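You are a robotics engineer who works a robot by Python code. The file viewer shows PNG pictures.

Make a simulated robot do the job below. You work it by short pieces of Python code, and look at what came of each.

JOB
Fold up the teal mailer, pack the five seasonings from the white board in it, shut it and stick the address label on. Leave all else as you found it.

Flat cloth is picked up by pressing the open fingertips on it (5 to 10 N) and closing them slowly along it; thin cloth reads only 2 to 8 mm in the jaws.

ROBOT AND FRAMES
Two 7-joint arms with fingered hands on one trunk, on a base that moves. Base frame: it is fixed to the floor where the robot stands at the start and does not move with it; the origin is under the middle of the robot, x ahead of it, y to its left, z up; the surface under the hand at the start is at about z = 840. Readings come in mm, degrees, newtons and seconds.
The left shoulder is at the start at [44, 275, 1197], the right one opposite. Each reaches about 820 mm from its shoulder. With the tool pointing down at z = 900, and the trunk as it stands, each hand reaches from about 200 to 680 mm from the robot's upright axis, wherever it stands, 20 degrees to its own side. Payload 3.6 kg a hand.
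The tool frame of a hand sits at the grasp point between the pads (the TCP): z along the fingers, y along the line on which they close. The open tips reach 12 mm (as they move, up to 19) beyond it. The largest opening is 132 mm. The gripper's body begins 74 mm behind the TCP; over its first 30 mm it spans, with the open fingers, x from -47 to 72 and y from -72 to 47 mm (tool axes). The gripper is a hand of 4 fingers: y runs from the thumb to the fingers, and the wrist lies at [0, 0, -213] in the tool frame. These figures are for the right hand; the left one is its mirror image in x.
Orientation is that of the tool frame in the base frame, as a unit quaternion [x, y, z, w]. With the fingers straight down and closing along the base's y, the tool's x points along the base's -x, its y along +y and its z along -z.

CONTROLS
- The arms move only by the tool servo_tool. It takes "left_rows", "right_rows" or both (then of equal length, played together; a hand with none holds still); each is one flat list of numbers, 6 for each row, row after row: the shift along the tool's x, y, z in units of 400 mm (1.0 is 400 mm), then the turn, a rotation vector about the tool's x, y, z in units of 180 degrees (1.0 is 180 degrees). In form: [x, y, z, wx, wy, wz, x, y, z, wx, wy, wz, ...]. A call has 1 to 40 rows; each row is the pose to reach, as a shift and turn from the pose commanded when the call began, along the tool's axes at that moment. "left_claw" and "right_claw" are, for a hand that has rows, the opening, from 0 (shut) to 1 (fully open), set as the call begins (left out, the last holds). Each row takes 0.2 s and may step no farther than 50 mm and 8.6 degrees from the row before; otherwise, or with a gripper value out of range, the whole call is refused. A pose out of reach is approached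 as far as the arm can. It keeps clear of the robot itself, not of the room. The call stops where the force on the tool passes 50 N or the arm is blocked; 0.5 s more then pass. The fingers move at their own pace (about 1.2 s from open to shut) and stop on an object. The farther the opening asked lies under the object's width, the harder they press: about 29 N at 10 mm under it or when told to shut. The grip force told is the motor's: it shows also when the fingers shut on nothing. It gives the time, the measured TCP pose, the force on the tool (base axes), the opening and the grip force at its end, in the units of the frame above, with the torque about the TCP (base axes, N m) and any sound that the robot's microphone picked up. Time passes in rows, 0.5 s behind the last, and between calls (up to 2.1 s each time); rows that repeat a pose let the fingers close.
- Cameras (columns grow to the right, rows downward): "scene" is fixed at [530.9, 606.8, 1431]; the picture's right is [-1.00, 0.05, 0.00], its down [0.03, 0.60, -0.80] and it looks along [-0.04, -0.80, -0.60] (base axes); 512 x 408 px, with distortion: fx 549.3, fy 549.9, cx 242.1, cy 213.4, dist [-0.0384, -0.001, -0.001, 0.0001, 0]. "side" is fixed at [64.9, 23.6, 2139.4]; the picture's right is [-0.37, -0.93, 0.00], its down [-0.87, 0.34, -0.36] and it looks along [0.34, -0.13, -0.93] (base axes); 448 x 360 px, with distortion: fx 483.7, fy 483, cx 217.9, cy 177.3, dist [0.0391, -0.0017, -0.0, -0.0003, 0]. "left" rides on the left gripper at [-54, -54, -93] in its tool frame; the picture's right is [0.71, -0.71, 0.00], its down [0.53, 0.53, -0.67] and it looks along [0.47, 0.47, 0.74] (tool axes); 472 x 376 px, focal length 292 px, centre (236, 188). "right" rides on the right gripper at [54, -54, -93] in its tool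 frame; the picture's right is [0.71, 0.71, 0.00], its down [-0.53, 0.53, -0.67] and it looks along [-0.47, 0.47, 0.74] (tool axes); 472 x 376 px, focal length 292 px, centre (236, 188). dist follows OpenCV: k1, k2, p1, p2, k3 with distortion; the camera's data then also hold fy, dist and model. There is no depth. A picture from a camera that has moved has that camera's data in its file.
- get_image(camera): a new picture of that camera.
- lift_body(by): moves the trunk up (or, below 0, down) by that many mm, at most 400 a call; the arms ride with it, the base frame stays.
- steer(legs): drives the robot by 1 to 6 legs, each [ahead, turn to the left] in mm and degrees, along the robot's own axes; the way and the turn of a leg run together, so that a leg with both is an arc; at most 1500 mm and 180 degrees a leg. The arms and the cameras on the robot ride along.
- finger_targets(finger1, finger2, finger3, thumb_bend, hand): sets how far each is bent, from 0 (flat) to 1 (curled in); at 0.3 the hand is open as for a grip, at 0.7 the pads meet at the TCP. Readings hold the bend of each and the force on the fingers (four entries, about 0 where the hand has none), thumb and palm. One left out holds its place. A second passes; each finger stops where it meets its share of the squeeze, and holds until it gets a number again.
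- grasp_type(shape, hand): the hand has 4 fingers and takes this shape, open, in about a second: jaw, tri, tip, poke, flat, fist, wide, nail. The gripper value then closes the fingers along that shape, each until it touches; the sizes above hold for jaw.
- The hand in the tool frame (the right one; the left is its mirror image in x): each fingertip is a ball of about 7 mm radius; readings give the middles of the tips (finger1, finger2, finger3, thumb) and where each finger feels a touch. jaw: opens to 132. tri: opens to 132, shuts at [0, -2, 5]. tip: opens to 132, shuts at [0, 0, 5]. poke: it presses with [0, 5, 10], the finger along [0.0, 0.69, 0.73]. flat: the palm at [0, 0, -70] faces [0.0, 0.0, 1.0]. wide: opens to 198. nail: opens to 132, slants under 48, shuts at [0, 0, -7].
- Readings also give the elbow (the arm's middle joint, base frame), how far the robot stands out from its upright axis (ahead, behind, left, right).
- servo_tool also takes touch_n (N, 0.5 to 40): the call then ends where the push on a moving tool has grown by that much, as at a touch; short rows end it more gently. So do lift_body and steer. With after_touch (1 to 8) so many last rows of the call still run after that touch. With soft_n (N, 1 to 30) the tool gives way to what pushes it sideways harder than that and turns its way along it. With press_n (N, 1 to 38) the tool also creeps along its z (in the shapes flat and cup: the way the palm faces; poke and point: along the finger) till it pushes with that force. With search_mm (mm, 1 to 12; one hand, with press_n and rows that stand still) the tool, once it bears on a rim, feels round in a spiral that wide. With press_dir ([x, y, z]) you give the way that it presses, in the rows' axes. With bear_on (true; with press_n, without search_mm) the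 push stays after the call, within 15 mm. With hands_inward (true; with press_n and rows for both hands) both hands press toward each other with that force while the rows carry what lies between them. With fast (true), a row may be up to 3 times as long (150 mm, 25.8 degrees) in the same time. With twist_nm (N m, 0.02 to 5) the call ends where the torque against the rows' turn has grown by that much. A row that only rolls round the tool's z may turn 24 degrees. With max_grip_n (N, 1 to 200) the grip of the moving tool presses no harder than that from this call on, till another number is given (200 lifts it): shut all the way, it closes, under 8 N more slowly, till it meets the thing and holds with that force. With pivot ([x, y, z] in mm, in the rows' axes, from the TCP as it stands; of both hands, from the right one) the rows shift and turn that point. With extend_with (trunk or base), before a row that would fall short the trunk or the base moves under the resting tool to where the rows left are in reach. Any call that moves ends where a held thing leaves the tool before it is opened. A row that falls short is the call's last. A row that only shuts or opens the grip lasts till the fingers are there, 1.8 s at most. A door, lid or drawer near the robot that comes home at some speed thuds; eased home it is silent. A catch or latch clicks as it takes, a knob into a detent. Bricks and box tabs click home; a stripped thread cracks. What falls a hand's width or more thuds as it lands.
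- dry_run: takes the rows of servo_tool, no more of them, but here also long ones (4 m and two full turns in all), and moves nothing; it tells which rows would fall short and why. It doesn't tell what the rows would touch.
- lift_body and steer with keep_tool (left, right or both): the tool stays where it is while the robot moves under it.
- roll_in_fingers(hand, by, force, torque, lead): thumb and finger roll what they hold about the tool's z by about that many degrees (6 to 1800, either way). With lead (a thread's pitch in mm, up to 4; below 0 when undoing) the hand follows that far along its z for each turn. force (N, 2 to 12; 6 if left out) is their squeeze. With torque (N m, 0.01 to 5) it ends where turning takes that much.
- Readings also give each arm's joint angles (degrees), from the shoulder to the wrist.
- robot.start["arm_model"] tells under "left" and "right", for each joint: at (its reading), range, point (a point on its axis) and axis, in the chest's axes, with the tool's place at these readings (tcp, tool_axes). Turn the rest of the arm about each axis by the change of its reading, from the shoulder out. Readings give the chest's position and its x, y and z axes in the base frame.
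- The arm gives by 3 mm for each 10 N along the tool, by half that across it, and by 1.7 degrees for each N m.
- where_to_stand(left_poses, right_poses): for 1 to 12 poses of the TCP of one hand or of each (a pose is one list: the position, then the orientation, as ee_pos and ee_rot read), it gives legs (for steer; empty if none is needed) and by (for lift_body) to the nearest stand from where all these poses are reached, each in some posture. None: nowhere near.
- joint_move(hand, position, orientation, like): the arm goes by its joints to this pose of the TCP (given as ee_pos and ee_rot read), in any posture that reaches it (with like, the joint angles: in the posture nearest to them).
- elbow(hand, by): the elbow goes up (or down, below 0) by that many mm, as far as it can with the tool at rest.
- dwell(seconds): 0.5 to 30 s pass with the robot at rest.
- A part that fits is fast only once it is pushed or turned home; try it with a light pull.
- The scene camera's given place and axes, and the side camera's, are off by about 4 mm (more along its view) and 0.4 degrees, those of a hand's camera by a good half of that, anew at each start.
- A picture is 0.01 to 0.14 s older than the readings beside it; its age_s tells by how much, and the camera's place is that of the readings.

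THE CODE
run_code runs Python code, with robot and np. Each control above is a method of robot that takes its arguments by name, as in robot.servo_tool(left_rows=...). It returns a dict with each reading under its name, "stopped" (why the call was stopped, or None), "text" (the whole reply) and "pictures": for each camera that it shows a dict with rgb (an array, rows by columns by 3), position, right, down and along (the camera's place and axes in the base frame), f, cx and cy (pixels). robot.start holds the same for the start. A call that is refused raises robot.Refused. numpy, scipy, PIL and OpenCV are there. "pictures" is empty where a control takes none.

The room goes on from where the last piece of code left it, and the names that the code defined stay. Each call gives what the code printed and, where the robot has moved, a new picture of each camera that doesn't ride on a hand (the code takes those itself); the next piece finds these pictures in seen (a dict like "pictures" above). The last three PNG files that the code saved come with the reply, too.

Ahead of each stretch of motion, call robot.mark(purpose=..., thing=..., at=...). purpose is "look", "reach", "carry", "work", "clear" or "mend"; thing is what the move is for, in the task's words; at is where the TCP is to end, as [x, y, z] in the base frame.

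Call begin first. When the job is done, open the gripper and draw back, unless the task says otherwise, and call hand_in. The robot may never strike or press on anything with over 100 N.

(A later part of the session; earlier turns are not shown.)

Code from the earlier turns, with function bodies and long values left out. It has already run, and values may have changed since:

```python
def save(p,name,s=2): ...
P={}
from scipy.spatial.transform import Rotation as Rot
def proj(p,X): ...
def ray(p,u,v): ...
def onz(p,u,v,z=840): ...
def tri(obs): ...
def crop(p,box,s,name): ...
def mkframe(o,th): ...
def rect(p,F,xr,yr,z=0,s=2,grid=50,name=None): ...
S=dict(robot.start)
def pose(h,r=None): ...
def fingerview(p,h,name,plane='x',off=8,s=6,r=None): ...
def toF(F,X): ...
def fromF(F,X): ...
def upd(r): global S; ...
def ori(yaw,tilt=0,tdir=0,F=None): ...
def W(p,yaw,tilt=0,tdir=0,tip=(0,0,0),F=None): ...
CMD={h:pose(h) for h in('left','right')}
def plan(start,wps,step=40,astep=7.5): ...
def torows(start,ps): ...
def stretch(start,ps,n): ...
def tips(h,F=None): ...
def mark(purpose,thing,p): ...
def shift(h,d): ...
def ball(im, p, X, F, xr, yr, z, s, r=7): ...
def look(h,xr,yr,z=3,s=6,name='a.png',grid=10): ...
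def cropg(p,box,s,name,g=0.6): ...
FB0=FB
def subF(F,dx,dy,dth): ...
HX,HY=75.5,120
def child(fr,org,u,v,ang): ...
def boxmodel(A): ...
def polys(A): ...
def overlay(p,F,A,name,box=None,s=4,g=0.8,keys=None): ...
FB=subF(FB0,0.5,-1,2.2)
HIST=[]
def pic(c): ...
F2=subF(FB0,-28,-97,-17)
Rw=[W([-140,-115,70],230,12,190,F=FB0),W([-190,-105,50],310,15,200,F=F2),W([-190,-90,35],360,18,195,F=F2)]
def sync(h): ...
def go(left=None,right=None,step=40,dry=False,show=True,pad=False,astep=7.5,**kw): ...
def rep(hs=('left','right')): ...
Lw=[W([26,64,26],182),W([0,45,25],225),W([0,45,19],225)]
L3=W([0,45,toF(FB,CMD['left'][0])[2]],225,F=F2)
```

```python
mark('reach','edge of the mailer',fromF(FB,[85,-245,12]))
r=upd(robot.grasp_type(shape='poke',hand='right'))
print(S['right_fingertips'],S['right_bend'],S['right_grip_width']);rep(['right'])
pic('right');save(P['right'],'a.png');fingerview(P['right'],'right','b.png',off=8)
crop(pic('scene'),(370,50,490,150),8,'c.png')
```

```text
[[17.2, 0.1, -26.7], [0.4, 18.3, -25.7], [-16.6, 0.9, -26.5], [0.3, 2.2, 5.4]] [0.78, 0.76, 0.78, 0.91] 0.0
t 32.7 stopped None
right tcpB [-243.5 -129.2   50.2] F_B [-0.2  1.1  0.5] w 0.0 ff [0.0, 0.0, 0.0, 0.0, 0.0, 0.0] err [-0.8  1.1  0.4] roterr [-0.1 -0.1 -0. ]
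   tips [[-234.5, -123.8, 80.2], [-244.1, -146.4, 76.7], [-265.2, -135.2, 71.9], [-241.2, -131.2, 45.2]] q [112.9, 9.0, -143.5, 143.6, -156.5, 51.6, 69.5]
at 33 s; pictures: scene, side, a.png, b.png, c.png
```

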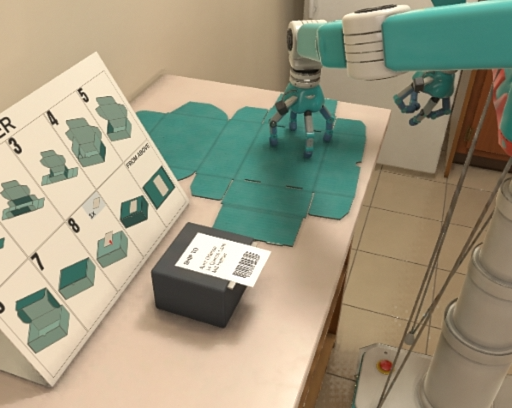

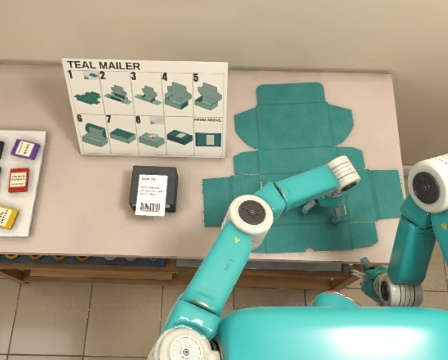

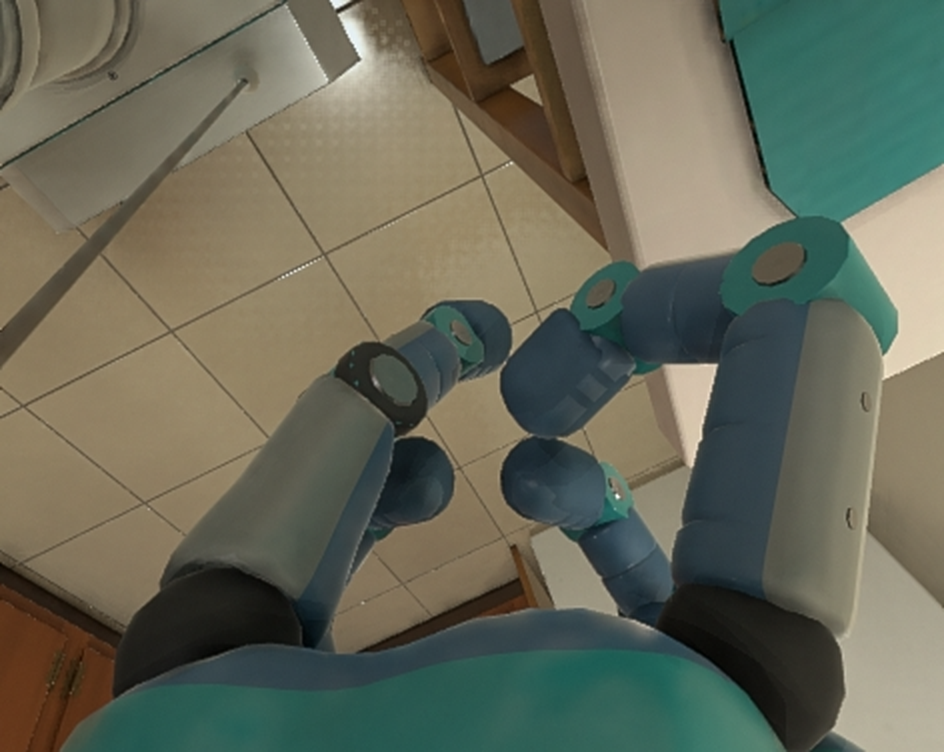

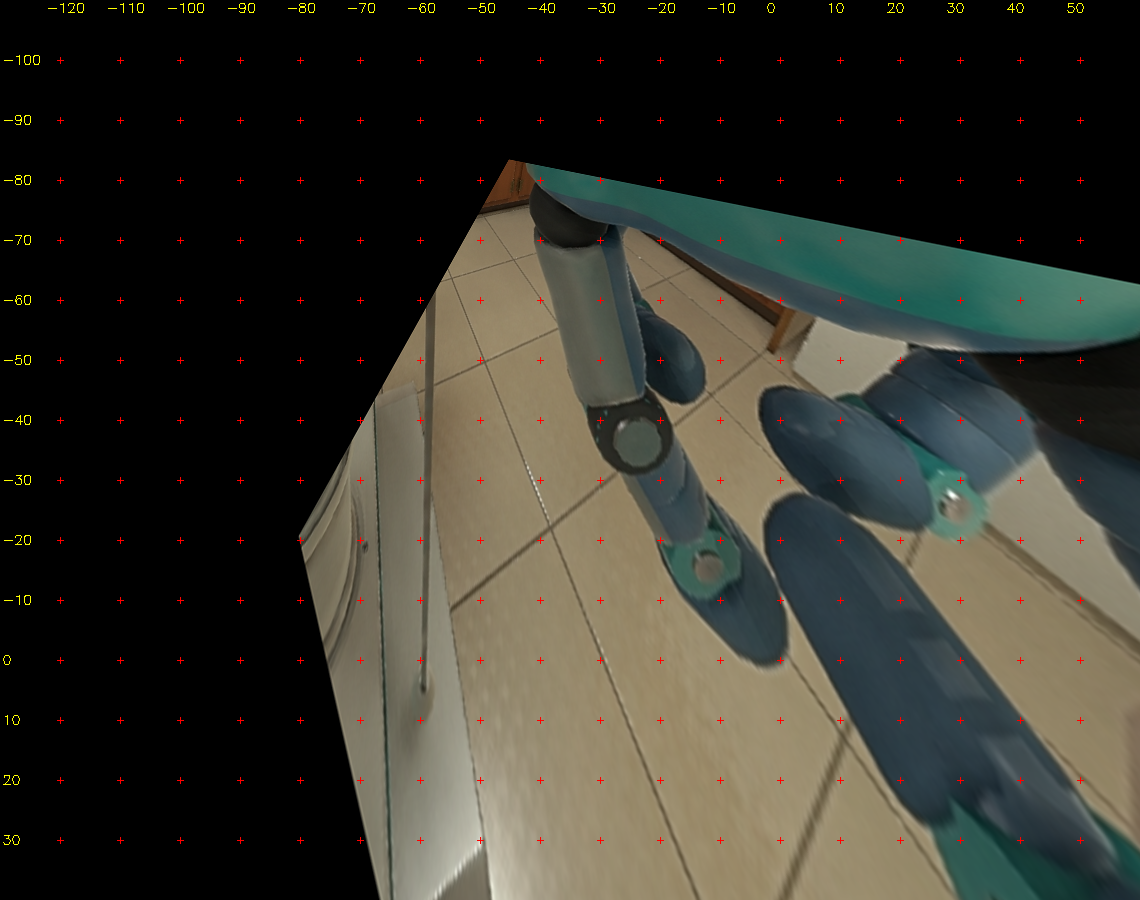

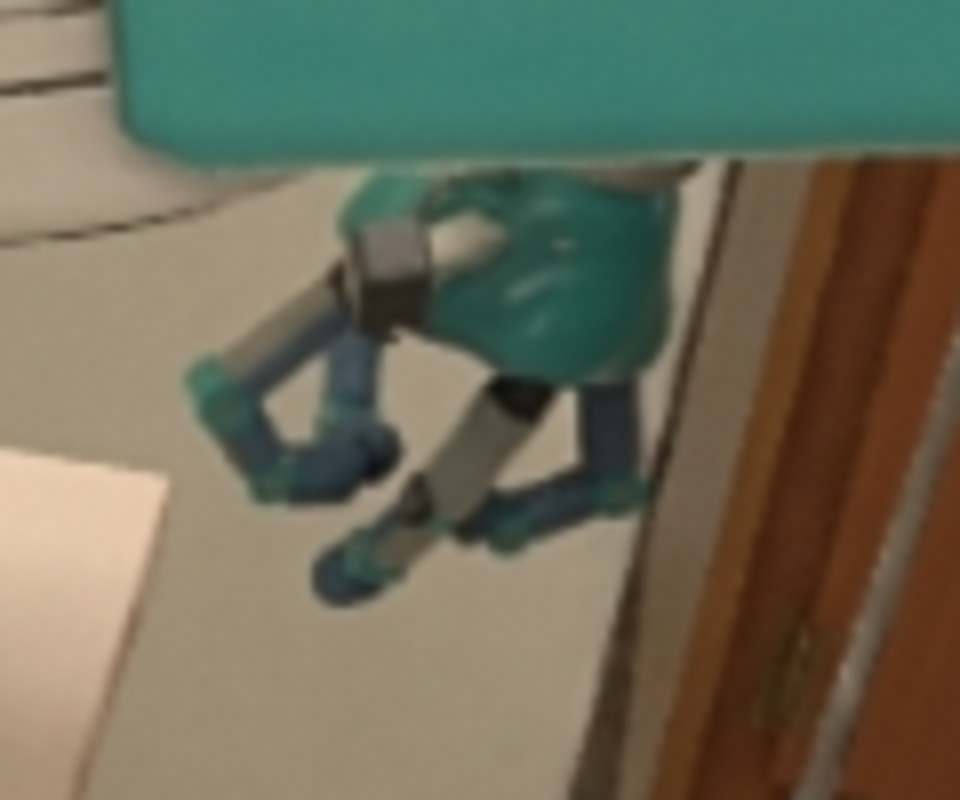

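```python
TH=(0.3,2.0,5.4); LF1=(-57.5,0,5)
F1=FB; FA=subF(FB0,-16,-76,-32)
sync('right');sync('left')
def lpush(F,p,z=7.6): return W([p[0],p[1],z],225,10,135,tip=LF1,F=F)
def rpush(F,p,z=7.8): return W([p[0],p[1],z],130,15,270,tip=TH,F=F)
Lw=[W([-16,-45,32],208),lpush(F1,(-87,201),30),lpush(F1,(-87,201),16)]
Rw=[W([-170,-210,70],240,15,210),W([-20,-255,60],170,15,260),rpush(F1,(84,-245),28),rpush(F1,(84,-245),16)]
go(left=Lw,right=Rw,dry=True)
Fs=[subF(FB0,0.5-16.5*a,-1-75*a,2.2-34.2*b) for a,b in [(0,0),(0.3,0.08),(0.6,0.25),(0.85,0.55),(1,1)]]
Lp=[lpush(F,(-81,194.5)) for F in Fs]; Rp=[rpush(F,(76.3,-245)) for F in Fs]
for F in Fs: print(toF(FB0,fromF(F,[70,283,0])), np.linalg.norm(toF(FB0,fromF(F,[0,0,0]))[:2]-[128,216]))
go(left=Lw+Lp,right=Rw+Rp,dry=True)
def aboutY(pose_,F,x0,ang):
    """turn a pose about a crease parallel to y at x0; ang>0 raises what lies at x>x0"""
    Rr=Rot.from_rotvec(-F[1][:,1]*np.radians(ang)).as_matrix(); c=fromF(F,[x0,0,1.5]); return c+Rr@(pose_[0]-c),Rr@pose_[1]
def lidpose(F,a,tilt=40,pre=20,k=0.7,u=240,y=-96,n=-8.5):
    ar=np.radians(a); p=[HX+u*np.cos(ar)-n*np.sin(ar),y,1.5+u*np.sin(ar)+n*np.cos(ar)]
    R=Rot.from_rotvec(-F[1][:,1]*np.radians(pre+k*a)).as_matrix()@ori(90,tilt,270,F)
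    return fromF(F,p)-R@np.array(TH),R
go(right=Rw+Rp+[lidpose(FA,0,y=-125,n=30),lidpose(FA,0,y=-120,n=-10)]+[lidpose(FA,a) for a in (0,30,60,90,115)],dry=True)
```

```text
24 rows every row is in reach []
[ 59.6 284.5   0. ] 251.6848227446383
[ 68.2 258.8   0. ] 273.68458579174677
[ 91.5 227.5   0. ] 295.8424580752398
[134.5 186.4   0. ] 314.4040205293183
[193.3 126.9   0. ] 325.5764119219941
33 rows right hand would fall short: row 31, 32, 33 (row 31: joint 7 at its end (1 is at the shoulder); short by 4.0 mm and 65.0 degrees; another posture of the arm reaches the last pose; with extend_with the robot looks for a place from which the rows are in reach) []
58 rows right hand would fall short: row 21, 22, 23, 24, 25, 35, 36, 37, 38, 39, 40 (row 21: joint 7 at its end (1 is at the shoulder); short by 8.0 mm and 74.0 degrees; another posture of the arm reaches the last pose; with extend_with the robot looks for a place from which the rows are in reach) []
at 33 s; pictures: scene, side
```

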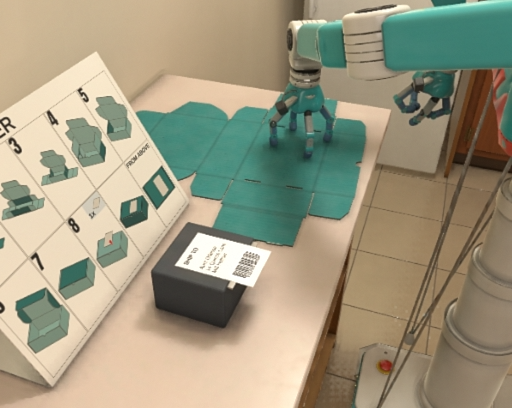

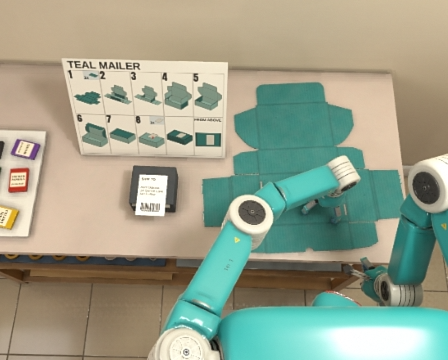

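```python
from scipy.optimize import least_squares
AM=robot.start['arm_model']
def fk(h,q,chest=None,full=False):
    m=AM[h]; R=np.eye(3); t=np.zeros(3); pts=[]
    for i in range(7):
        pts.append(R@np.array(m['point'][i])+t)
        Ri=Rot.from_rotvec(np.array(m['axis'][i])*np.radians(q[i]-m['at'][i])).as_matrix(); pi=np.array(m['point'][i])
        t=t+R@(pi-Ri@pi); R=R@Ri
    c,C=chest or (np.array(S['chest position']),np.array(S['chest axes']).T)
    p=c+C@(R@np.array(m['tcp'])+t); Rt=C@R@np.array(m['tool_axes']).T
    return (p,Rt,[c+C@x for x in pts]) if full else (p,Rt)
for h in('left','right'):
    p,R=fk(h,S[h+'_joint angles']); print(p-pose(h)[0],np.degrees(Rot.from_matrix(R@pose(h)[1].T).magnitude()))
def ik(h,tg,q0,chest=None,w=0.02,qref=None):
    rg=np.array(AM[h]['range'])+[3,-3]; qref=np.array(q0 if qref is None else qref,float); mid=rg.mean(1); half=(rg[:,1]-rg[:,0])/2
    def res(q):
        p,R=fk(h,q,chest); return np.r_[p-tg[0],200*Rot.from_matrix(R@tg[1].T).as_rotvec(),w*(q-qref),2.0*((q-mid)/half)**4]
    s=least_squares(res,np.clip(q0,rg[:,0]+.01,rg[:,1]-.01),bounds=(rg[:,0],rg[:,1])); r=res(s.x)
    return s.x,np.linalg.norm(r[:3]),np.degrees(np.linalg.norm(r[3:6])/200)
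def ikpath(h,wps,chest=None,q=None):
    q=np.array(S[h+'_joint angles'] if q is None else q,float); st=CMD[h]
    for i,w_ in enumerate(wps):
        for p in plan(st,[w_[:2]],80,25): q,e,a=ik(h,p,q,chest)
        st=w_[:2]; print(i,np.round(q),'err %.0f %.0f'%(e,a),'elbow',np.round(toF(FB0,fk(h,q,chest,True)[2][3])))
ikpath('right',Rw+Rp+[lidpose(FA,0,y=-125,n=30),lidpose(FA,0,y=-120,n=-10)]+[lidpose(FA,a) for a in (0,30,60,90,115)])
```

```text
[-1.3  0.1  1.5] 0.21458266184748342
[-1.1 -0.1  1.2] 0.20810188869132393
0 [  84.   69. -118.  138. -137.   49.   40.] err 0 0 elbow [-226. -475.  453.]
1 [ 66.  64. -86.  95. -84.  54.  47.] err 0 0 elbow [-223. -473.  388.]
2 [ 68.  42. -82.  53. -74.  64.  65.] err 0 0 elbow [-161. -378.  342.]
3 [ 67.  40. -81.  50. -74.  64.  63.] err 0 0 elbow [-161. -373.  333.]
4 [ 65.  41. -81.  53. -75.  63.  65.] err 0 0 elbow [-166. -379.  329.]
5 [ 63.  47. -81.  60. -76.  61.  68.] err 0 0 elbow [-182. -410.  334.]
6 [ 60.  56. -80.  72. -79.  57.  77.] err 0 0 elbow [-209. -449.  343.]
7 [ 56.  67. -81.  88. -85.  51.  93.] err 0 0 elbow [-252. -492.  358.]
8 [  47.   77.  -77.  108. -101.   46.  124.] err 0 0 elbow [-305. -526.  369.]
9 [ 51.  46. -55.  42. -67.  39.  93.] err 0 0 elbow [-209. -419.  286.]
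10 [ 52.  36. -51.  25. -63.  42.  80.] err 0 0 elbow [-192. -376.  267.]
11 [ 55.  31. -52.  17. -61.  42.  77.] err 0 0 elbow [-176. -348.  272.]
12 [  39.   54.  -42.   80. -122.   31.  135.] err 0 0 elbow [-262. -466.  276.]
13 [  16.   29.   -5.  113. -157.   55.  120.] err 0 0 elbow [-337. -390.  149.]
14 [  -3.  -20.    6.  135. -161.   52.   61.] err 0 0 elbow [-439. -144.  109.]
15 [ -31.  -12.  -18.  136. -145.   17.   35.] err 0 0 elbow [-577. -167.  126.]
at 33 s; pictures: none, as the robot has not moved
```

```python
def rpush(F,p,z=7.8,yaw=150): return W([p[0],p[1],z],yaw,12,270,tip=TH,F=F)
def lidpose(F,a,tilt=None,pre=None,u=240,y=-96,n=-8.5):
    tilt=np.interp(a,[0,10,45],[40,40,60]) if tilt is None else tilt
    pre=np.interp(a,[0,20,70,115],[25,25,0,-15]) if pre is None else pre
    ar=np.radians(a); p=[HX+u*np.cos(ar)-n*np.sin(ar),y,1.5+u*np.sin(ar)+n*np.cos(ar)]
    R=Rot.from_rotvec(-F[1][:,1]*np.radians(pre)).as_matrix()@ori(90,tilt,270,F)
    return fromF(F,p)-R@np.array(TH),R
Rw=[W([-170,-210,65],245,15,210),W([-20,-255,50],180,12,260),rpush(F1,(84,-245),26),rpush(F1,(84,-245),14)]
Rp=[rpush(F,(76.3,-245),yaw=150+15*i/4) for i,F in enumerate(Fs)]
lid=[lidpose(FA,0,y=-125,n=25),lidpose(FA,0,y=-120,n=-10)]+[lidpose(FA,a) for a in (0,20,45,70,90,115)]
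ikpath('right',Rw+Rp+lid)
go(left=Lw+Lp,right=Rw+Rp,dry=True)
go(right=Rw+Rp+lid,dry=True)
```

```text
0 [  83.   69. -118.  138. -137.   48.   36.] err 0 0 elbow [-225. -475.  449.]
1 [ 66.  62. -87.  94. -87.  55.  39.] err 0 0 elbow [-217. -467.  383.]
2 [ 68.  41. -82.  53. -78.  65.  48.] err 0 0 elbow [-159. -374.  342.]
3 [ 67.  40. -82.  51. -78.  64.  46.] err 0 0 elbow [-159. -369.  334.]
4 [ 66.  41. -82.  54. -79.  63.  48.] err 0 0 elbow [-163. -376.  332.]
5 [ 64.  47. -81.  61. -80.  62.  48.] err 0 0 elbow [-179. -406.  336.]
6 [ 61.  55. -81.  72. -82.  59.  53.] err 0 0 elbow [-205. -445.  344.]
7 [ 57.  65. -81.  88. -88.  53.  65.] err 0 0 elbow [-246. -487.  358.]
8 [  50.   75.  -80.  108. -102.   49.   91.] err 0 0 elbow [-295. -521.  371.]
9 [ 49.  47. -58.  47. -67.  32.  93.] err 0 0 elbow [-218. -429.  284.]
10 [ 48.  40. -54.  35. -64.  33.  82.] err 0 0 elbow [-208. -398.  262.]
11 [ 51.  37. -55.  32. -64.  33.  83.] err 0 0 elbow [-195. -379.  264.]
12 [ 51.  51. -59.  56. -64.  31.  96.] err 0 0 elbow [-221. -443.  302.]
13 [ 47.  61. -51.  71. -49.  39.  99.] err 0 0 elbow [-255. -484.  324.]
14 [ 54.  76. -63.  95. -42.  32. 118.] err 0 0 elbow [-286. -519.  394.]
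15 [ 65.  85. -79. 114. -34.  21. 123.] err 0 0 elbow [-307. -529.  444.]
16 [ 74.  88. -96. 131. -24.   6. 118.] err 0 0 elbow [-311. -528.  464.]
30 rows every row is in reach []
57 rows every row is in reach []
at 33 s; pictures: scene, side
```

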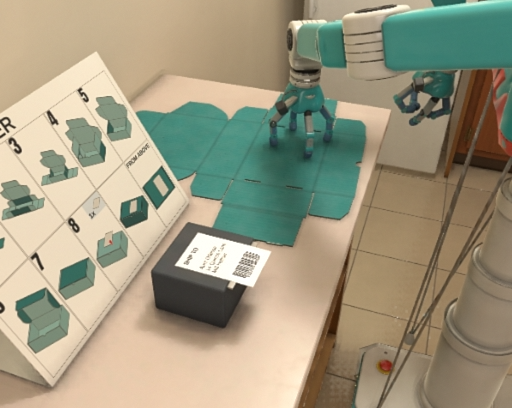

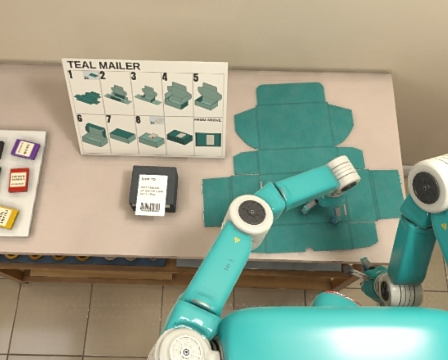

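```python
mark('reach','edges of the mailer',Rw[-1][0])
r=go(left=Lw,right=Rw,astep=8.3)
look('left',(-160,-20),(130,290),name='a.png'); look('right',(10,150),(-320,-160),name='b.png')
```

```text
t 37.1 stopped None
left tcpB [-48.  160.4  31.2] F_B [-0.   0.7  0. ] w 96.6 ff [0.1, 0.0, 0.0, 0.1, 0.1, 0.0] err [-0.4 -1.2  0.3] roterr [ 0.4  0.1 -0.3]
   tips [[-85.1, 198.3, 16.8], [-86.3, 120.6, 25.5], [-9.9, 120.7, 35.1], [-8.2, 198.8, 26.5]] q [67.9, 42.6, -87.0, 106.2, -115.0, 64.8, 129.9]
right tcpB [  87.2 -246.1   19.5] F_B [ 0.8 -0.1  0.1] w 0.0 ff [0.0, 0.0, 0.0, 0.1, 0.0, 0.0] err [1.3 0.7 0.4] roterr [0.3 0.1 0.4]
   tips [[77.9, -267.7, 42.2], [70.9, -242.4, 47.7], [96.7, -235.8, 49.2], [87.1, -245.2, 15.6]] q [78.5, 39.2, -109.0, 52.1, -52.2, 53.8, 40.6]
at 37 s; pictures: scene, side, a.png, b.png
```

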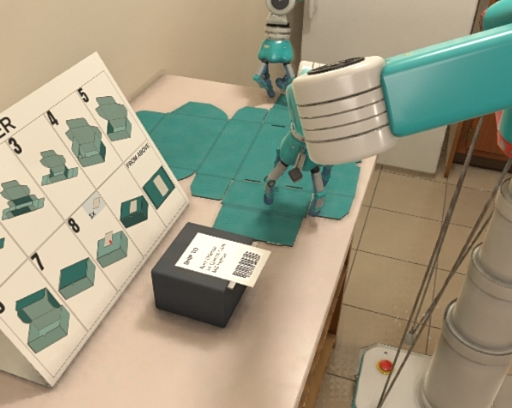

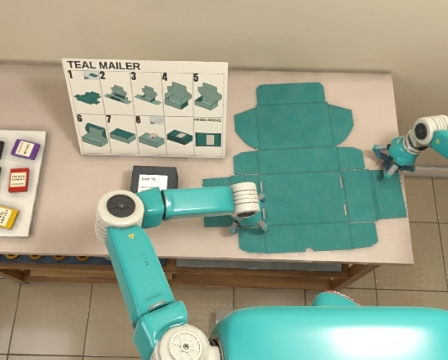

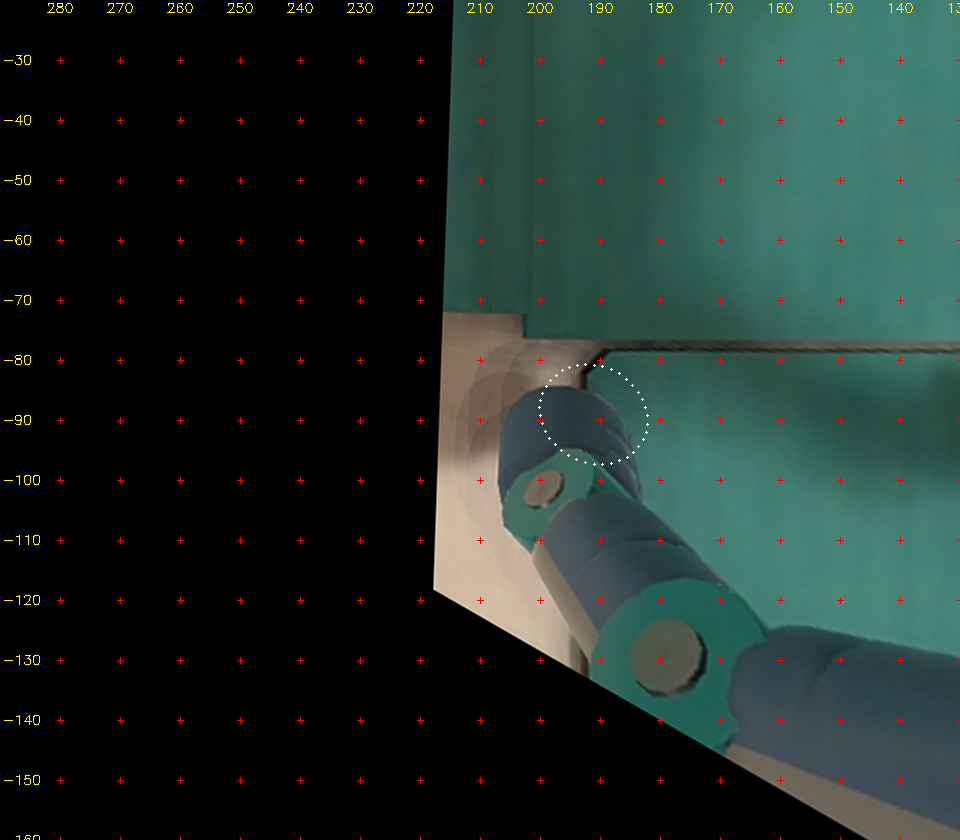

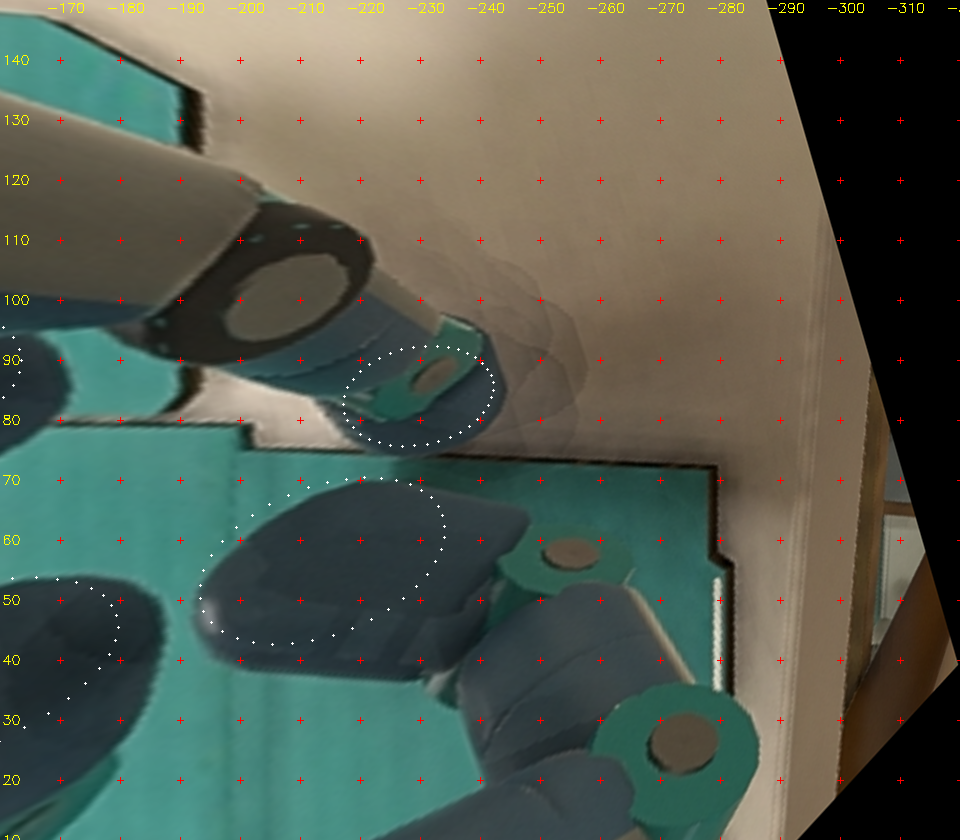

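```python
Lp=[lpush(F1,(-86,200),7.4)]+[lpush(F,(-80,194.5),7.4) for F in Fs]
Rp=[rpush(F1,(85,-245),7.4)]+[rpush(F,(77.5,-245),7.4,yaw=150+15*i/4) for i,F in enumerate(Fs)]
def both(Lw,Rw,step=40,astep=7.5):
    """waypoint lists of equal length -> row-synchronous lists"""
    L=[];R=[];a,b=CMD['left'],CMD['right']
    for l,r_ in zip(Lw,Rw):
        pl,pr=plan(a,[l],step,astep),plan(b,[r_],step,astep); n=max(len(pl),len(pr))
        L+=stretch(a,pl,n);R+=stretch(b,pr,n);a,b=l[:2],r_[:2]
    return dict(left=L,right=R,step=50,astep=8.6)
Lp[0]=Lp[0]+(4,);Lp[1]=Lp[1]+(4,)
mark('work','slide the mailer over the table edge',Rp[-1][0])
r=go(**both(Lp,Rp,step=12))
FB=FA; rep()
overlay(pic('side'),FA,{},'a.png',(210,70,448,290),5)
overlay(pic('scene'),FA,{},'b.png',(130,60,400,260),5)
overlay(pic('right'),FA,{},'c.png',None,2)
```

```text
t 42.3 stopped None
left tcpB [33.9 76.1 23.3] F_B [ 0.3 -0.5  0.6] w 95.7 ff [1.7, 0.0, 0.0, 0.1, 0.1, 0.0] err [-0.4 -0.6  1. ] roterr [0.2 0.1 0.1]
   tips [[24.0, 126.9, 9.8], [-20.1, 64.3, 17.8], [43.5, 22.0, 27.3], [88.3, 85.9, 18.4]] q [72.9, 23.7, -85.0, 70.7, -96.9, 62.2, 75.3]
right tcpB [ -91.4 -323.    11.3] F_B [0.7 0.1 0.7] w 0.0 ff [0.1, 0.0, 0.1, 0.1, 0.8, 0.1] err [ 0.6 -0.3 -1.3] roterr [ 0.1 -0.1  0.2]
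   tips [[-108.6, -339.6, 33.7], [-106.9, -313.3, 38.5], [-80.5, -315.7, 41.3], [-91.0, -322.3, 7.4]] q [87.1, 69.2, -130.9, 107.1, -91.4, 23.0, 96.0]
  >> left_touch: [[-54.6, -0.3, 11.3], -, -, -]
  >> right_touch: [-, -, -, [2.8, 4.3, 8.6]]
t 42.3 stopped None
left tcpB [-40.5 154.3  23.3] F_B [ 0.5 -0.3  0.6] w 95.7 ff [1.7, 0.0, 0.0, 0.1, 0.1, 0.0] err [ 0.  -0.7  1. ] roterr [0.2 0.2 0.1]
   tips [[-77.3, 190.8, 9.8], [-78.5, 114.3, 17.8], [-2.1, 115.0, 27.3], [-1.0, 193.0, 18.4]] q [72.9, 23.7, -85.0, 70.7, -96.9, 62.2, 75.3]
right tcpB [  80.2 -246.2   11.3] F_B [0.5 0.5 0.7] w 0.0 ff [0.1, 0.0, 0.1, 0.1, 0.8, 0.1] err [ 0.7  0.1 -1.3] roterr [0.2 0.  0.2]
   tips [[75.3, -269.5, 33.7], [61.9, -246.8, 38.5], [85.1, -234.0, 41.3], [80.1, -245.4, 7.4]] q [87.1, 69.2, -130.9, 107.1, -91.4, 23.0, 96.0]
  >> left_touch: [[-54.6, -0.3, 11.3], -, -, -]
  >> right_touch: [-, -, -, [2.8, 4.3, 8.6]]
at 42 s; pictures: scene, side, a.png, b.png, c.png
```

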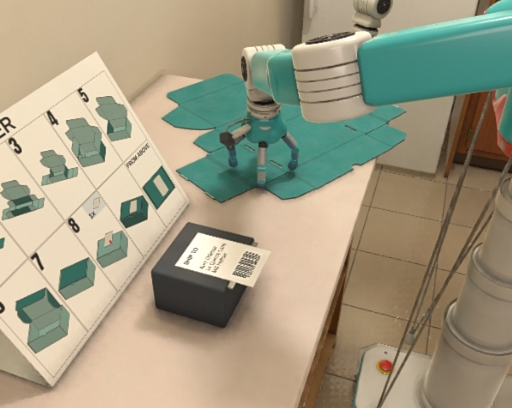

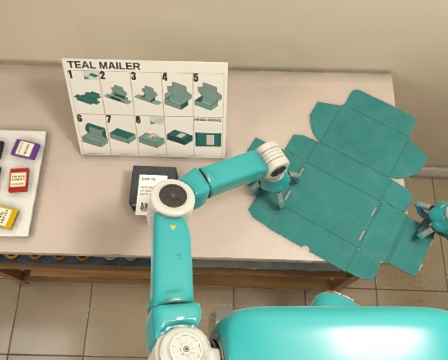

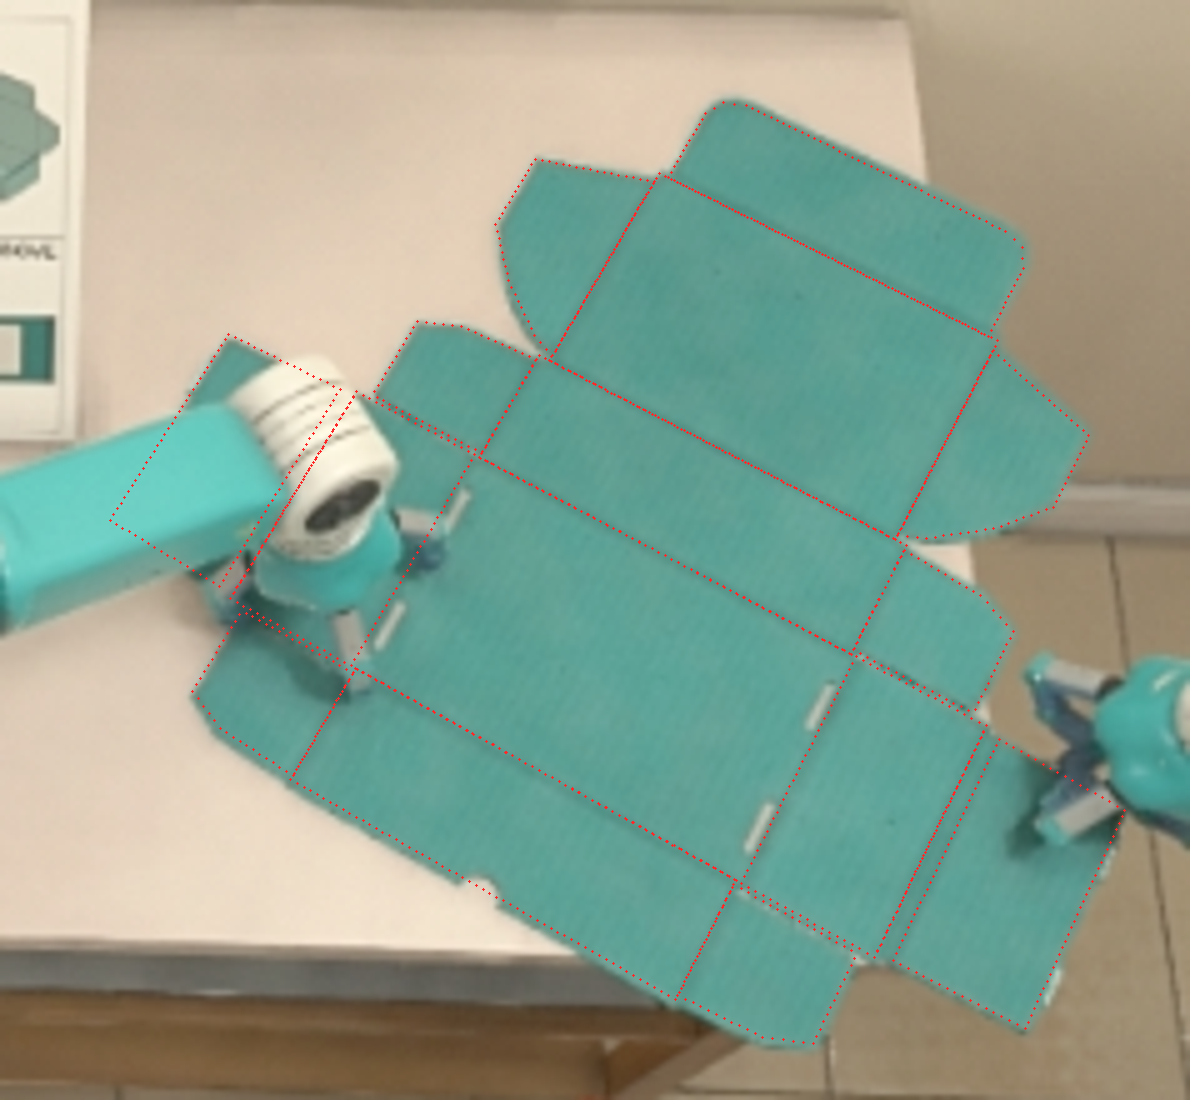

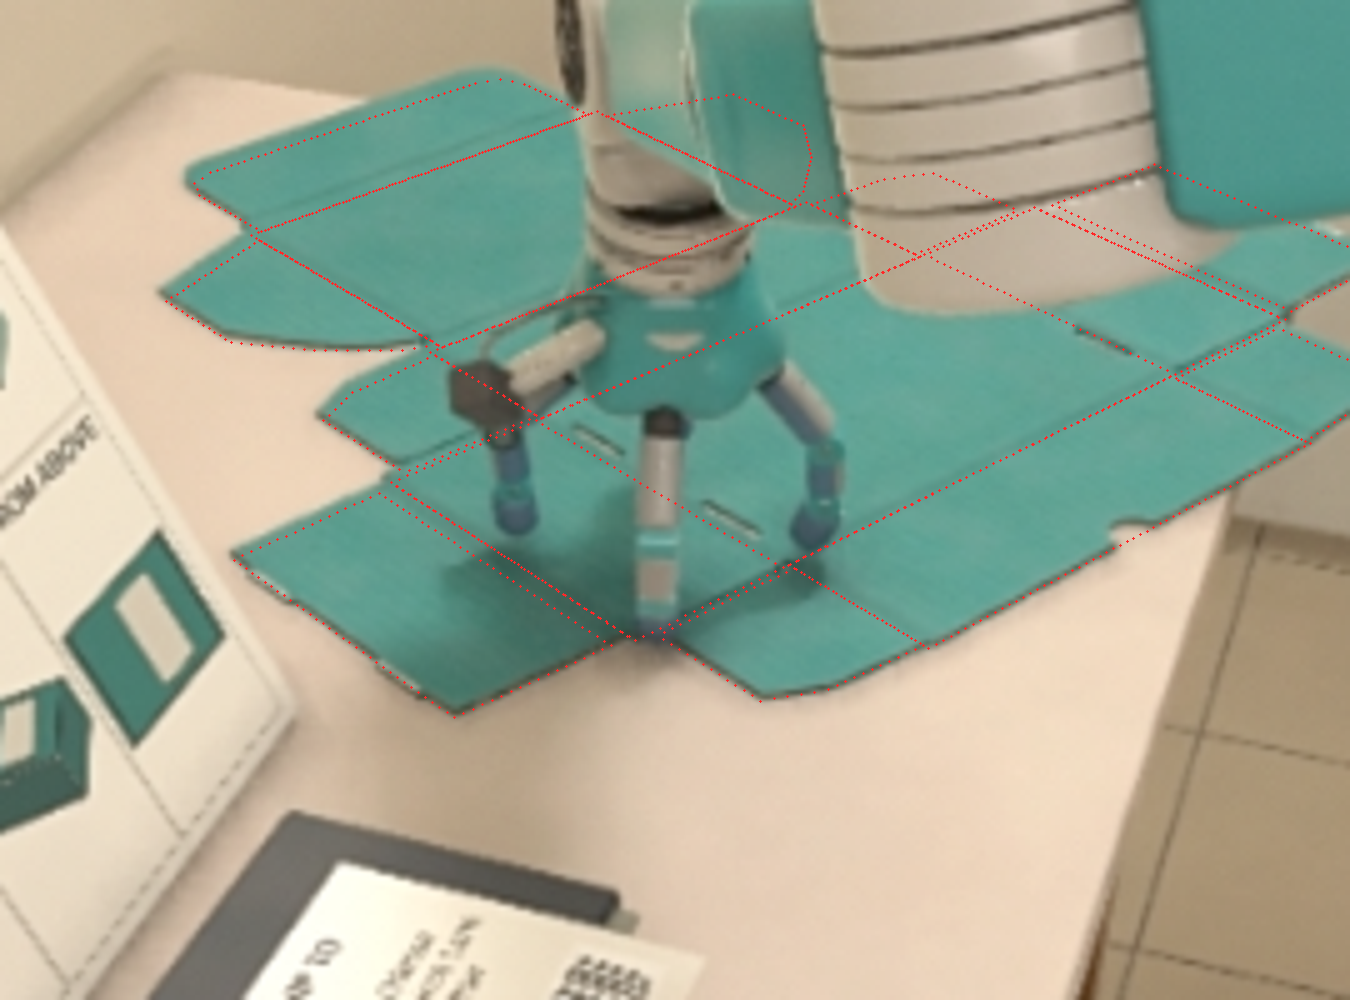

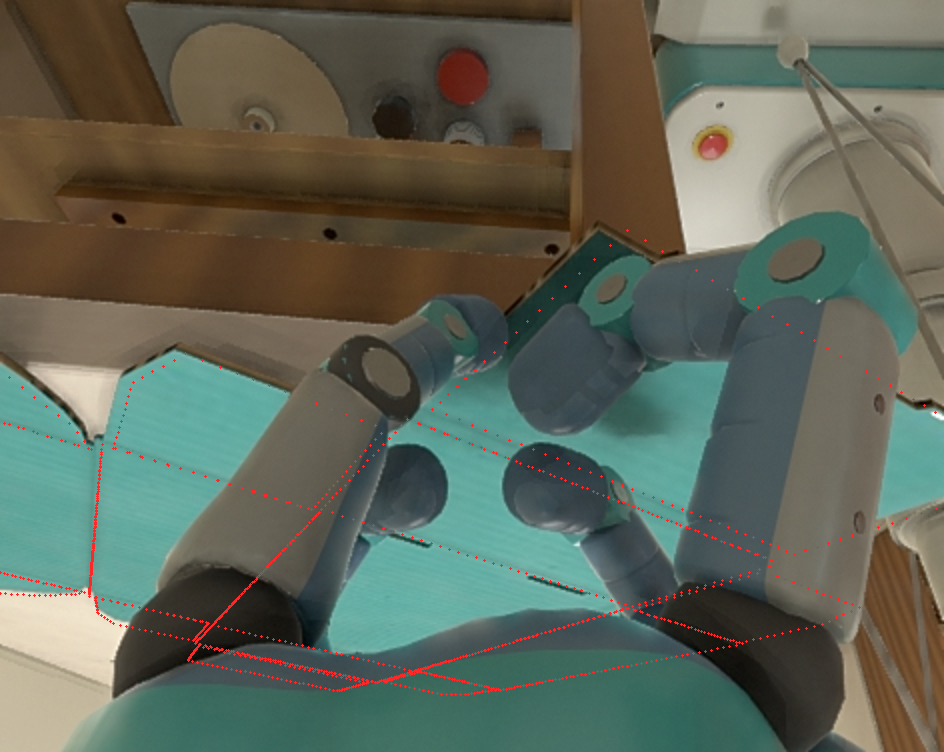

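```python
from matplotlib.path import Path as MPath
def finger_chain(tip_r,tip_z,kind):
    if kind=='poke': return [(33,-77),(23.5,-37),(11,-12),(-2,5.4)]
    if kind=='curl': return [(33,-77),(57,-42),(35,-22),(17,-26)]
    if kind=='nail': return [(33,-77),(tip_r+28.5-0.35*(21-tip_r)*-1,-36.5),(tip_r+15.5,-16),(tip_r,-7)]
    if kind=='spread': return [(33,-77),(63,-47),(82,-27),(96,-10)]
    pr=np.interp(tip_r,[7,30,57,73],[33,45,52,54]); dr=np.interp(tip_r,[7,30,57,73],[19,37,57,65])
    return [(33,-77),(pr,-37),(dr,-12),(tip_r,5)]
def handpts(h,shape,width=0):
    sg=1 if h=='right' else -1; out=[]
    dirs={'f1':(sg,0),'f2':(0,1),'f3':(-sg,0),'th':(0,-1)}
    for n,d in dirs.items():
        if shape=='poke': k='poke' if n=='th' else 'curl'
        elif shape in('nail','tip'): k=('nail' if shape=='nail' and width<48 else 'jaw') if n in('f2','th') else 'spread'
        else: k='jaw'
        r_=width/2+7
        if shape=='jaw': r_=max(r_,10)
        ch=np.array([(r*d[0],r*d[1],z) for r,z in finger_chain(r_,5,k)])
        for i in range(3):
            for t in np.linspace(0,1,5)[1:]: out.append((n+('T' if i==2 and t>0.6 else 'abc'[i]),ch[i]+(ch[i+1]-ch[i])*t,7 if i==2 else 7.5))
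    for z,r in[(-80,36),(-100,34),(-120,26),(-145,24),(-170,36),(-200,42),(-230,42),(-255,36)]:
        for a in np.arange(0,360,30): out.append(('body',np.array([r*np.cos(np.radians(a)),r*np.sin(np.radians(a)),z]),10))
    out.append(('palm',np.array([0,0,-80.]),10))
    out+=[('cam',np.array([58*sg,-58,-99.]),17),('cam',np.array([40*sg,-40,-105.]),8)]
    return [o[0] for o in out],np.array([o[1] for o in out]),np.array([o[2] for o in out])
def polydist(fr,pl,X):
    o,U,V,N=fr; d=X-o; uv=np.stack([d@U,d@V],1); n=d@N; pl=np.array(pl,float)
    ins=MPath(pl).contains_points(uv); e=np.full(len(X),1e9)
    for i in range(len(pl)):
        a,b=pl[i],pl[(i+1)%len(pl)]; t=np.clip((uv-a)@(b-a)/((b-a)@(b-a)),0,1); e=np.minimum(e,np.linalg.norm(uv-a-t[:,None]*(b-a),axis=1))
    e[ins]=0; return np.hypot(e,n)-1.4
def tabledist(Xw):
    X=toF(FB0,Xw); dx=np.maximum((-167+0.052*X[:,1])-X[:,0],0); dy=np.maximum((-291-0.047*X[:,0])-X[:,1],0); dz=X[:,2]
    return np.where((dx>0)|(dy>0),np.sqrt(dx**2+dy**2+np.maximum(dz,0)**2),dz)
def clear(h,ps,shape,width,F,A,lim=8,other=None):
    names,X,rad=handpts(h,shape,width); Xw=X@ps[1].T+ps[0]; XF=toF(F,Xw); res=[]
    ds={k:polydist(fr,pl,XF)-rad for k,(fr,pl) in boxmodel(A).items()}; ds['table']=tabledist(Xw)-rad
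    if other:
        n2,X2,r2=handpts('left' if h=='right' else 'right',other[1],other[2]); X2=X2@other[0][1].T+other[0][0]
        ds['hand']=(np.linalg.norm(Xw[:,None]-X2[None],axis=2)-r2[None]).min(1)-rad
    for k,d in ds.items():
        for n in sorted(set(np.array(names)[d<lim])):
            res.append((round(float(d[np.array(names)==n].min())),k,str(n)))
    return ' '.join('%s/%s:%d'%(k,n,d) for d,k,n in sorted(res)[:7])
def chest_at(dz): 
    a=0.007-dz*0.0002; c=np.array(S['chest position'])+[0,0,dz]; hd=np.radians(S['robot x, y, heading'][2]+0.4)
    return c,(Rot.from_euler('z',hd)*Rot.from_euler('y',a)).as_matrix()
def lidpose(F,a,tilt=None,pre=None,u=240,y=-96,n=-8.5):
    tilt=np.interp(a,[0,8,40],[35,35,58]) if tilt is None else tilt
    pre=np.interp(a,[0,25,70,115],[4,15,0,-15]) if pre is None else pre
    ar=np.radians(a); p=[HX+u*np.cos(ar)-n*np.sin(ar),y,1.5+u*np.sin(ar)+n*np.cos(ar)]
    R=Rot.from_rotvec(-F[1][:,1]*np.radians(pre)).as_matrix()@ori(90,tilt,270,F)
    return fromF(F,p)-R@np.array(TH),R
LH=W([-25,20,14],225,32,180)
for a in (0,10,20,30,45,60,75,90,105,115,125):
    print(a,clear('right',lidpose(FA,a),'poke',0,FA,{'K':a},other=(LH,'jaw',16)),'|',clear('left',LH,'jaw',16,FA,{'K':a}))
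print(clear('right',lidpose(FA,0,y=-118,n=-12),'poke',0,FA,{}))
for dz in(-70,-110): 
    print(dz);ikpath('right',[lidpose(FA,0,y=-120,n=25),lidpose(FA,0,y=-120,n=-10)]+[lidpose(FA,a) for a in (0,20,45,70,90,115)],chest_at(dz))
```

```text
Traceback (most recent call last):
  File "code27", line 2, in <module>
    from matplotlib.path import Path as MPath
ModuleNotFoundError: No module named 'matplotlib'
at 42 s; pictures: none, as the robot has not moved
```

```python
def finger_chain(tip_r,tip_z,kind):
    if kind=='poke': return [(33,-77),(23.5,-37),(11,-12),(-2,5.4)]
    if kind=='curl': return [(33,-77),(57,-42),(35,-22),(17,-26)]
    if kind=='nail': return [(33,-77),(tip_r+28.5,-36.5),(tip_r+15.5,-16),(tip_r,-7)]
    if kind=='spread': return [(33,-77),(63,-47),(82,-27),(96,-10)]
    pr=np.interp(tip_r,[7,30,57,73],[33,45,52,54]); dr=np.interp(tip_r,[7,30,57,73],[19,37,57,65])
    return [(33,-77),(pr,-37),(dr,-12),(tip_r,5)]
def handpts(h,shape,width=0):
    sg=1 if h=='right' else -1; out=[]
    dirs={'f1':(sg,0),'f2':(0,1),'f3':(-sg,0),'th':(0,-1)}
    for n,d in dirs.items():
        if shape=='poke': k='poke' if n=='th' else 'curl'
        elif shape in('nail','tip'): k=('nail' if shape=='nail' and width<48 else 'jaw') if n in('f2','th') else 'spread'
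        else: k='jaw'
        r_=width/2+7
        if shape=='jaw': r_=max(r_,10)
        ch=np.array([(r*d[0],r*d[1],z) for r,z in finger_chain(r_,5,k)])
        for i in range(3):
            for t in np.linspace(0,1,5)[1:]: out.append((n+('T' if i==2 and t>0.6 else 'abc'[i]),ch[i]+(ch[i+1]-ch[i])*t,7 if i==2 else 7.5))
    for z,r in[(-80,36),(-100,34),(-120,26),(-145,24),(-170,36),(-200,42),(-230,42),(-255,36)]:
        for a in np.arange(0,360,30): out.append(('body',np.array([r*np.cos(np.radians(a)),r*np.sin(np.radians(a)),z]),10))
    out.append(('palm',np.array([0,0,-80.]),10))
    out+=[('cam',np.array([58*sg,-58,-99.]),17),('cam',np.array([40*sg,-40,-105.]),8)]
    return [o[0] for o in out],np.array([o[1] for o in out]),np.array([o[2] for o in out])
def polydist(fr,pl,X):
    o,U,V,N=fr; d=X-o; uv=np.stack([d@U,d@V],1); n=d@N; pl=np.array(pl,float)
    e=np.full(len(X),1e9); cr=[]
    for i in range(len(pl)):
        a,b=pl[i],pl[(i+1)%len(pl)]; t=np.clip((uv-a)@(b-a)/((b-a)@(b-a)),0,1); e=np.minimum(e,np.linalg.norm(uv-a-t[:,None]*(b-a),axis=1))
        cr.append((b-a)[0]*(uv-a)[:,1]-(b-a)[1]*(uv-a)[:,0])
    cr=np.array(cr); ins=(cr>=0).all(0)|(cr<=0).all(0)
    e[ins]=0; return np.hypot(e,n)-1.4
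def tabledist(Xw):
    X=toF(FB0,Xw); dx=np.maximum((-167+0.052*X[:,1])-X[:,0],0); dy=np.maximum((-291-0.047*X[:,0])-X[:,1],0); dz=X[:,2]
    return np.where((dx>0)|(dy>0),np.sqrt(dx**2+dy**2+np.maximum(dz,0)**2),dz)
def clear(h,ps,shape,width,F,A,lim=8,other=None):
    names,X,rad=handpts(h,shape,width); Xw=X@ps[1].T+ps[0]; XF=toF(F,Xw); res=[]
    ds={k:polydist(fr,pl,XF)-rad for k,(fr,pl) in boxmodel(A).items()}; ds['table']=tabledist(Xw)-rad
    if other:
        n2,X2,r2=handpts('left' if h=='right' else 'right',other[1],other[2]); X2=X2@other[0][1].T+other[0][0]
        ds['hand']=(np.linalg.norm(Xw[:,None]-X2[None],axis=2)-r2[None]).min(1)-rad
    for k,d in ds.items():
        for n in sorted(set(np.array(names)[d<lim])):
            res.append((round(float(d[np.array(names)==n].min())),k,str(n)))
    return ' '.join('%s/%s:%d'%(k,n,d) for d,k,n in sorted(res)[:7])
def chest_at(dz): 
    a=0.007-dz*0.0002; c=np.array(S['chest position'])+[0,0,dz]; hd=np.radians(S['robot x, y, heading'][2]+0.4)
    return c,(Rot.from_euler('z',hd)*Rot.from_euler('y',a)).as_matrix()
def lidpose(F,a,tilt=None,pre=None,u=240,y=-96,n=-8.5):
    tilt=np.interp(a,[0,8,40],[35,35,58]) if tilt is None else tilt
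    pre=np.interp(a,[0,25,70,115],[4,15,0,-15]) if pre is None else pre
    ar=np.radians(a); p=[HX+u*np.cos(ar)-n*np.sin(ar),y,1.5+u*np.sin(ar)+n*np.cos(ar)]
    R=Rot.from_rotvec(-F[1][:,1]*np.radians(pre)).as_matrix()@ori(90,tilt,270,F)
    return fromF(F,p)-R@np.array(TH),R
LH=W([-25,20,14],225,32,180)
for a in (0,10,20,30,45,60,75,90,105,115,125):
    print(a,clear('right',lidpose(FA,a),'poke',0,FA,{'K':a},other=(LH,'jaw',16)),'|',clear('left',LH,'jaw',16,FA,{'K':a}))
print(clear('right',lidpose(FA,0,y=-118,n=-12),'poke',0,FA,{}))
for dz in(-70,-110): 
    print(dz);ikpath('right',[lidpose(FA,0,y=-120,n=25),lidpose(FA,0,y=-120,n=-10)]+[lidpose(FA,a) for a in (0,20,45,70,90,115)],chest_at(dz))
```

```text
0 tuck/thc:-3 tuck/thT:-2 dR/f1b:1 lid/f1b:2 dR/f1c:3 lid/f1c:4 tuck/thb:4 | base/f1T:-6 base/f2T:-6 table/f1T:-3 table/f2T:-3 base/f1c:0 base/f2c:0 table/f1c:2
10 tuck/thc:-3 tuck/thT:-1 dR/f1b:4 tuck/thb:4 lid/f1b:5 dR/f1c:6 lid/f1c:6 | base/f1T:-6 base/f2T:-6 table/f1T:-3 table/f2T:-3 base/f1c:0 base/f2c:0 table/f1c:2
20 tuck/thT:-1 tuck/thc:-1 dR/f1b:5 tuck/f3b:5 tuck/thb:5 dR/f1c:6 tuck/f3c:6 | base/f1T:-6 base/f2T:-6 table/f1T:-3 table/f2T:-3 base/f1c:0 base/f2c:0 table/f1c:2
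30 tuck/thT:0 tuck/thc:0 tuck/f3b:6 tuck/f3c:7 tuck/thb:7 dR/f1b:8 dR/f1c:8 | base/f1T:-6 base/f2T:-6 table/f1T:-3 table/f2T:-3 base/f1c:0 base/f2c:0 table/f1c:2
45 tuck/thT:0 tuck/thc:1 | base/f1T:-6 base/f2T:-6 table/f1T:-3 table/f2T:-3 base/f1c:0 base/f2c:0 table/f1c:2
60 tuck/thT:0 tuck/thc:1 tuck/f2T:3 tuck/f2c:3 tuck/f2b:6 tuck/thb:8 | base/f1T:-6 base/f2T:-6 table/f1T:-3 table/f2T:-3 base/f1c:0 base/f2c:0 table/f1c:2
75 tuck/f2b:-8 tuck/f2c:-6 tuck/f2T:-1 tuck/thT:0 tuck/thc:1 tuck/thb:8 | base/f1T:-6 base/f2T:-6 table/f1T:-3 table/f2T:-3 base/f1c:0 base/f2c:0 table/f1c:2
90 tuck/thT:0 tuck/thc:1 tuck/f2b:5 tuck/f2c:5 tuck/f2T:6 tuck/thb:7 | base/f1T:-6 base/f2T:-6 table/f1T:-3 table/f2T:-3 base/f1c:0 base/f2c:0 table/f1c:2
105 tuck/thT:0 tuck/thc:0 tuck/thb:7 | base/f1T:-6 base/f2T:-6 table/f1T:-3 table/f2T:-3 base/f1c:0 base/f2c:0 table/f1c:2
115 tuck/thT:0 tuck/thc:0 tuck/thb:7 | base/f1T:-6 base/f2T:-6 table/f1T:-3 table/f2T:-3 base/f1c:0 base/f2c:0 table/f1c:2
125 tuck/thT:0 tuck/thc:0 tuck/thb:7 tuck/f1b:8 | base/f1T:-6 base/f2T:-6 table/f1T:-3 table/f2T:-3 base/f1c:0 base/f2c:0 table/f1c:2
dR/f1b:-2 dR/f1c:0 dR/f1T:5
-70
0 [ 69.  45. -80.  28. -46.  58. 100.] err 0 0 elbow [-163. -390.  281.]
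1 [ 67.  36. -78.  13. -44.  61.  92.] err 2 0 elbow [-153. -352.  254.]
2 [ 69.  34. -80.  12. -43.  60.  94.] err 4 1 elbow [-148. -338.  255.]
3 [ 68.  58. -78.  55. -47.  41. 104.] err 0 0 elbow [-197. -447.  307.]
4 [ 65.  71. -70.  75. -35.  39. 104.] err 0 0 elbow [-245. -494.  333.]
5 [ 76.  83. -80.  98. -33.  33. 120.] err 0 0 elbow [-285. -516.  395.]
6 [ 88.  90. -93. 115. -32.  26. 130.] err 0 0 elbow [-315. -522.  429.]
7 [ 102.   93. -112.  134.  -30.   12.  135.] err 0 0 elbow [-329. -521.  450.]
-110
0 [ 73.  51. -82.  36. -46.  58. 106.] err 0 0 elbow [-169. -410.  269.]
1 [ 70.  46. -80.  29. -46.  58. 101.] err 0 0 elbow [-164. -393.  244.]
2 [ 71.  41. -79.  22. -47.  60. 101.] err 0 0 elbow [-151. -366.  240.]
3 [ 72.  61. -77.  59. -49.  43. 109.] err 0 0 elbow [-201. -454.  288.]
4 [ 69.  73. -71.  77. -36.  41. 108.] err 0 0 elbow [-248. -497.  314.]
5 [ 82.  85. -81.  98. -34.  36. 125.] err 0 0 elbow [-290. -515.  372.]
6 [ 95.  92. -93. 115. -32.  30. 135.] err 0 0 elbow [-323. -521.  404.]
7 [ 110.   96. -112.  134.  -34.   18.  145.] err 0 0 elbow [-345. -521.  423.]
at 42 s; pictures: none, as the robot has not moved
```

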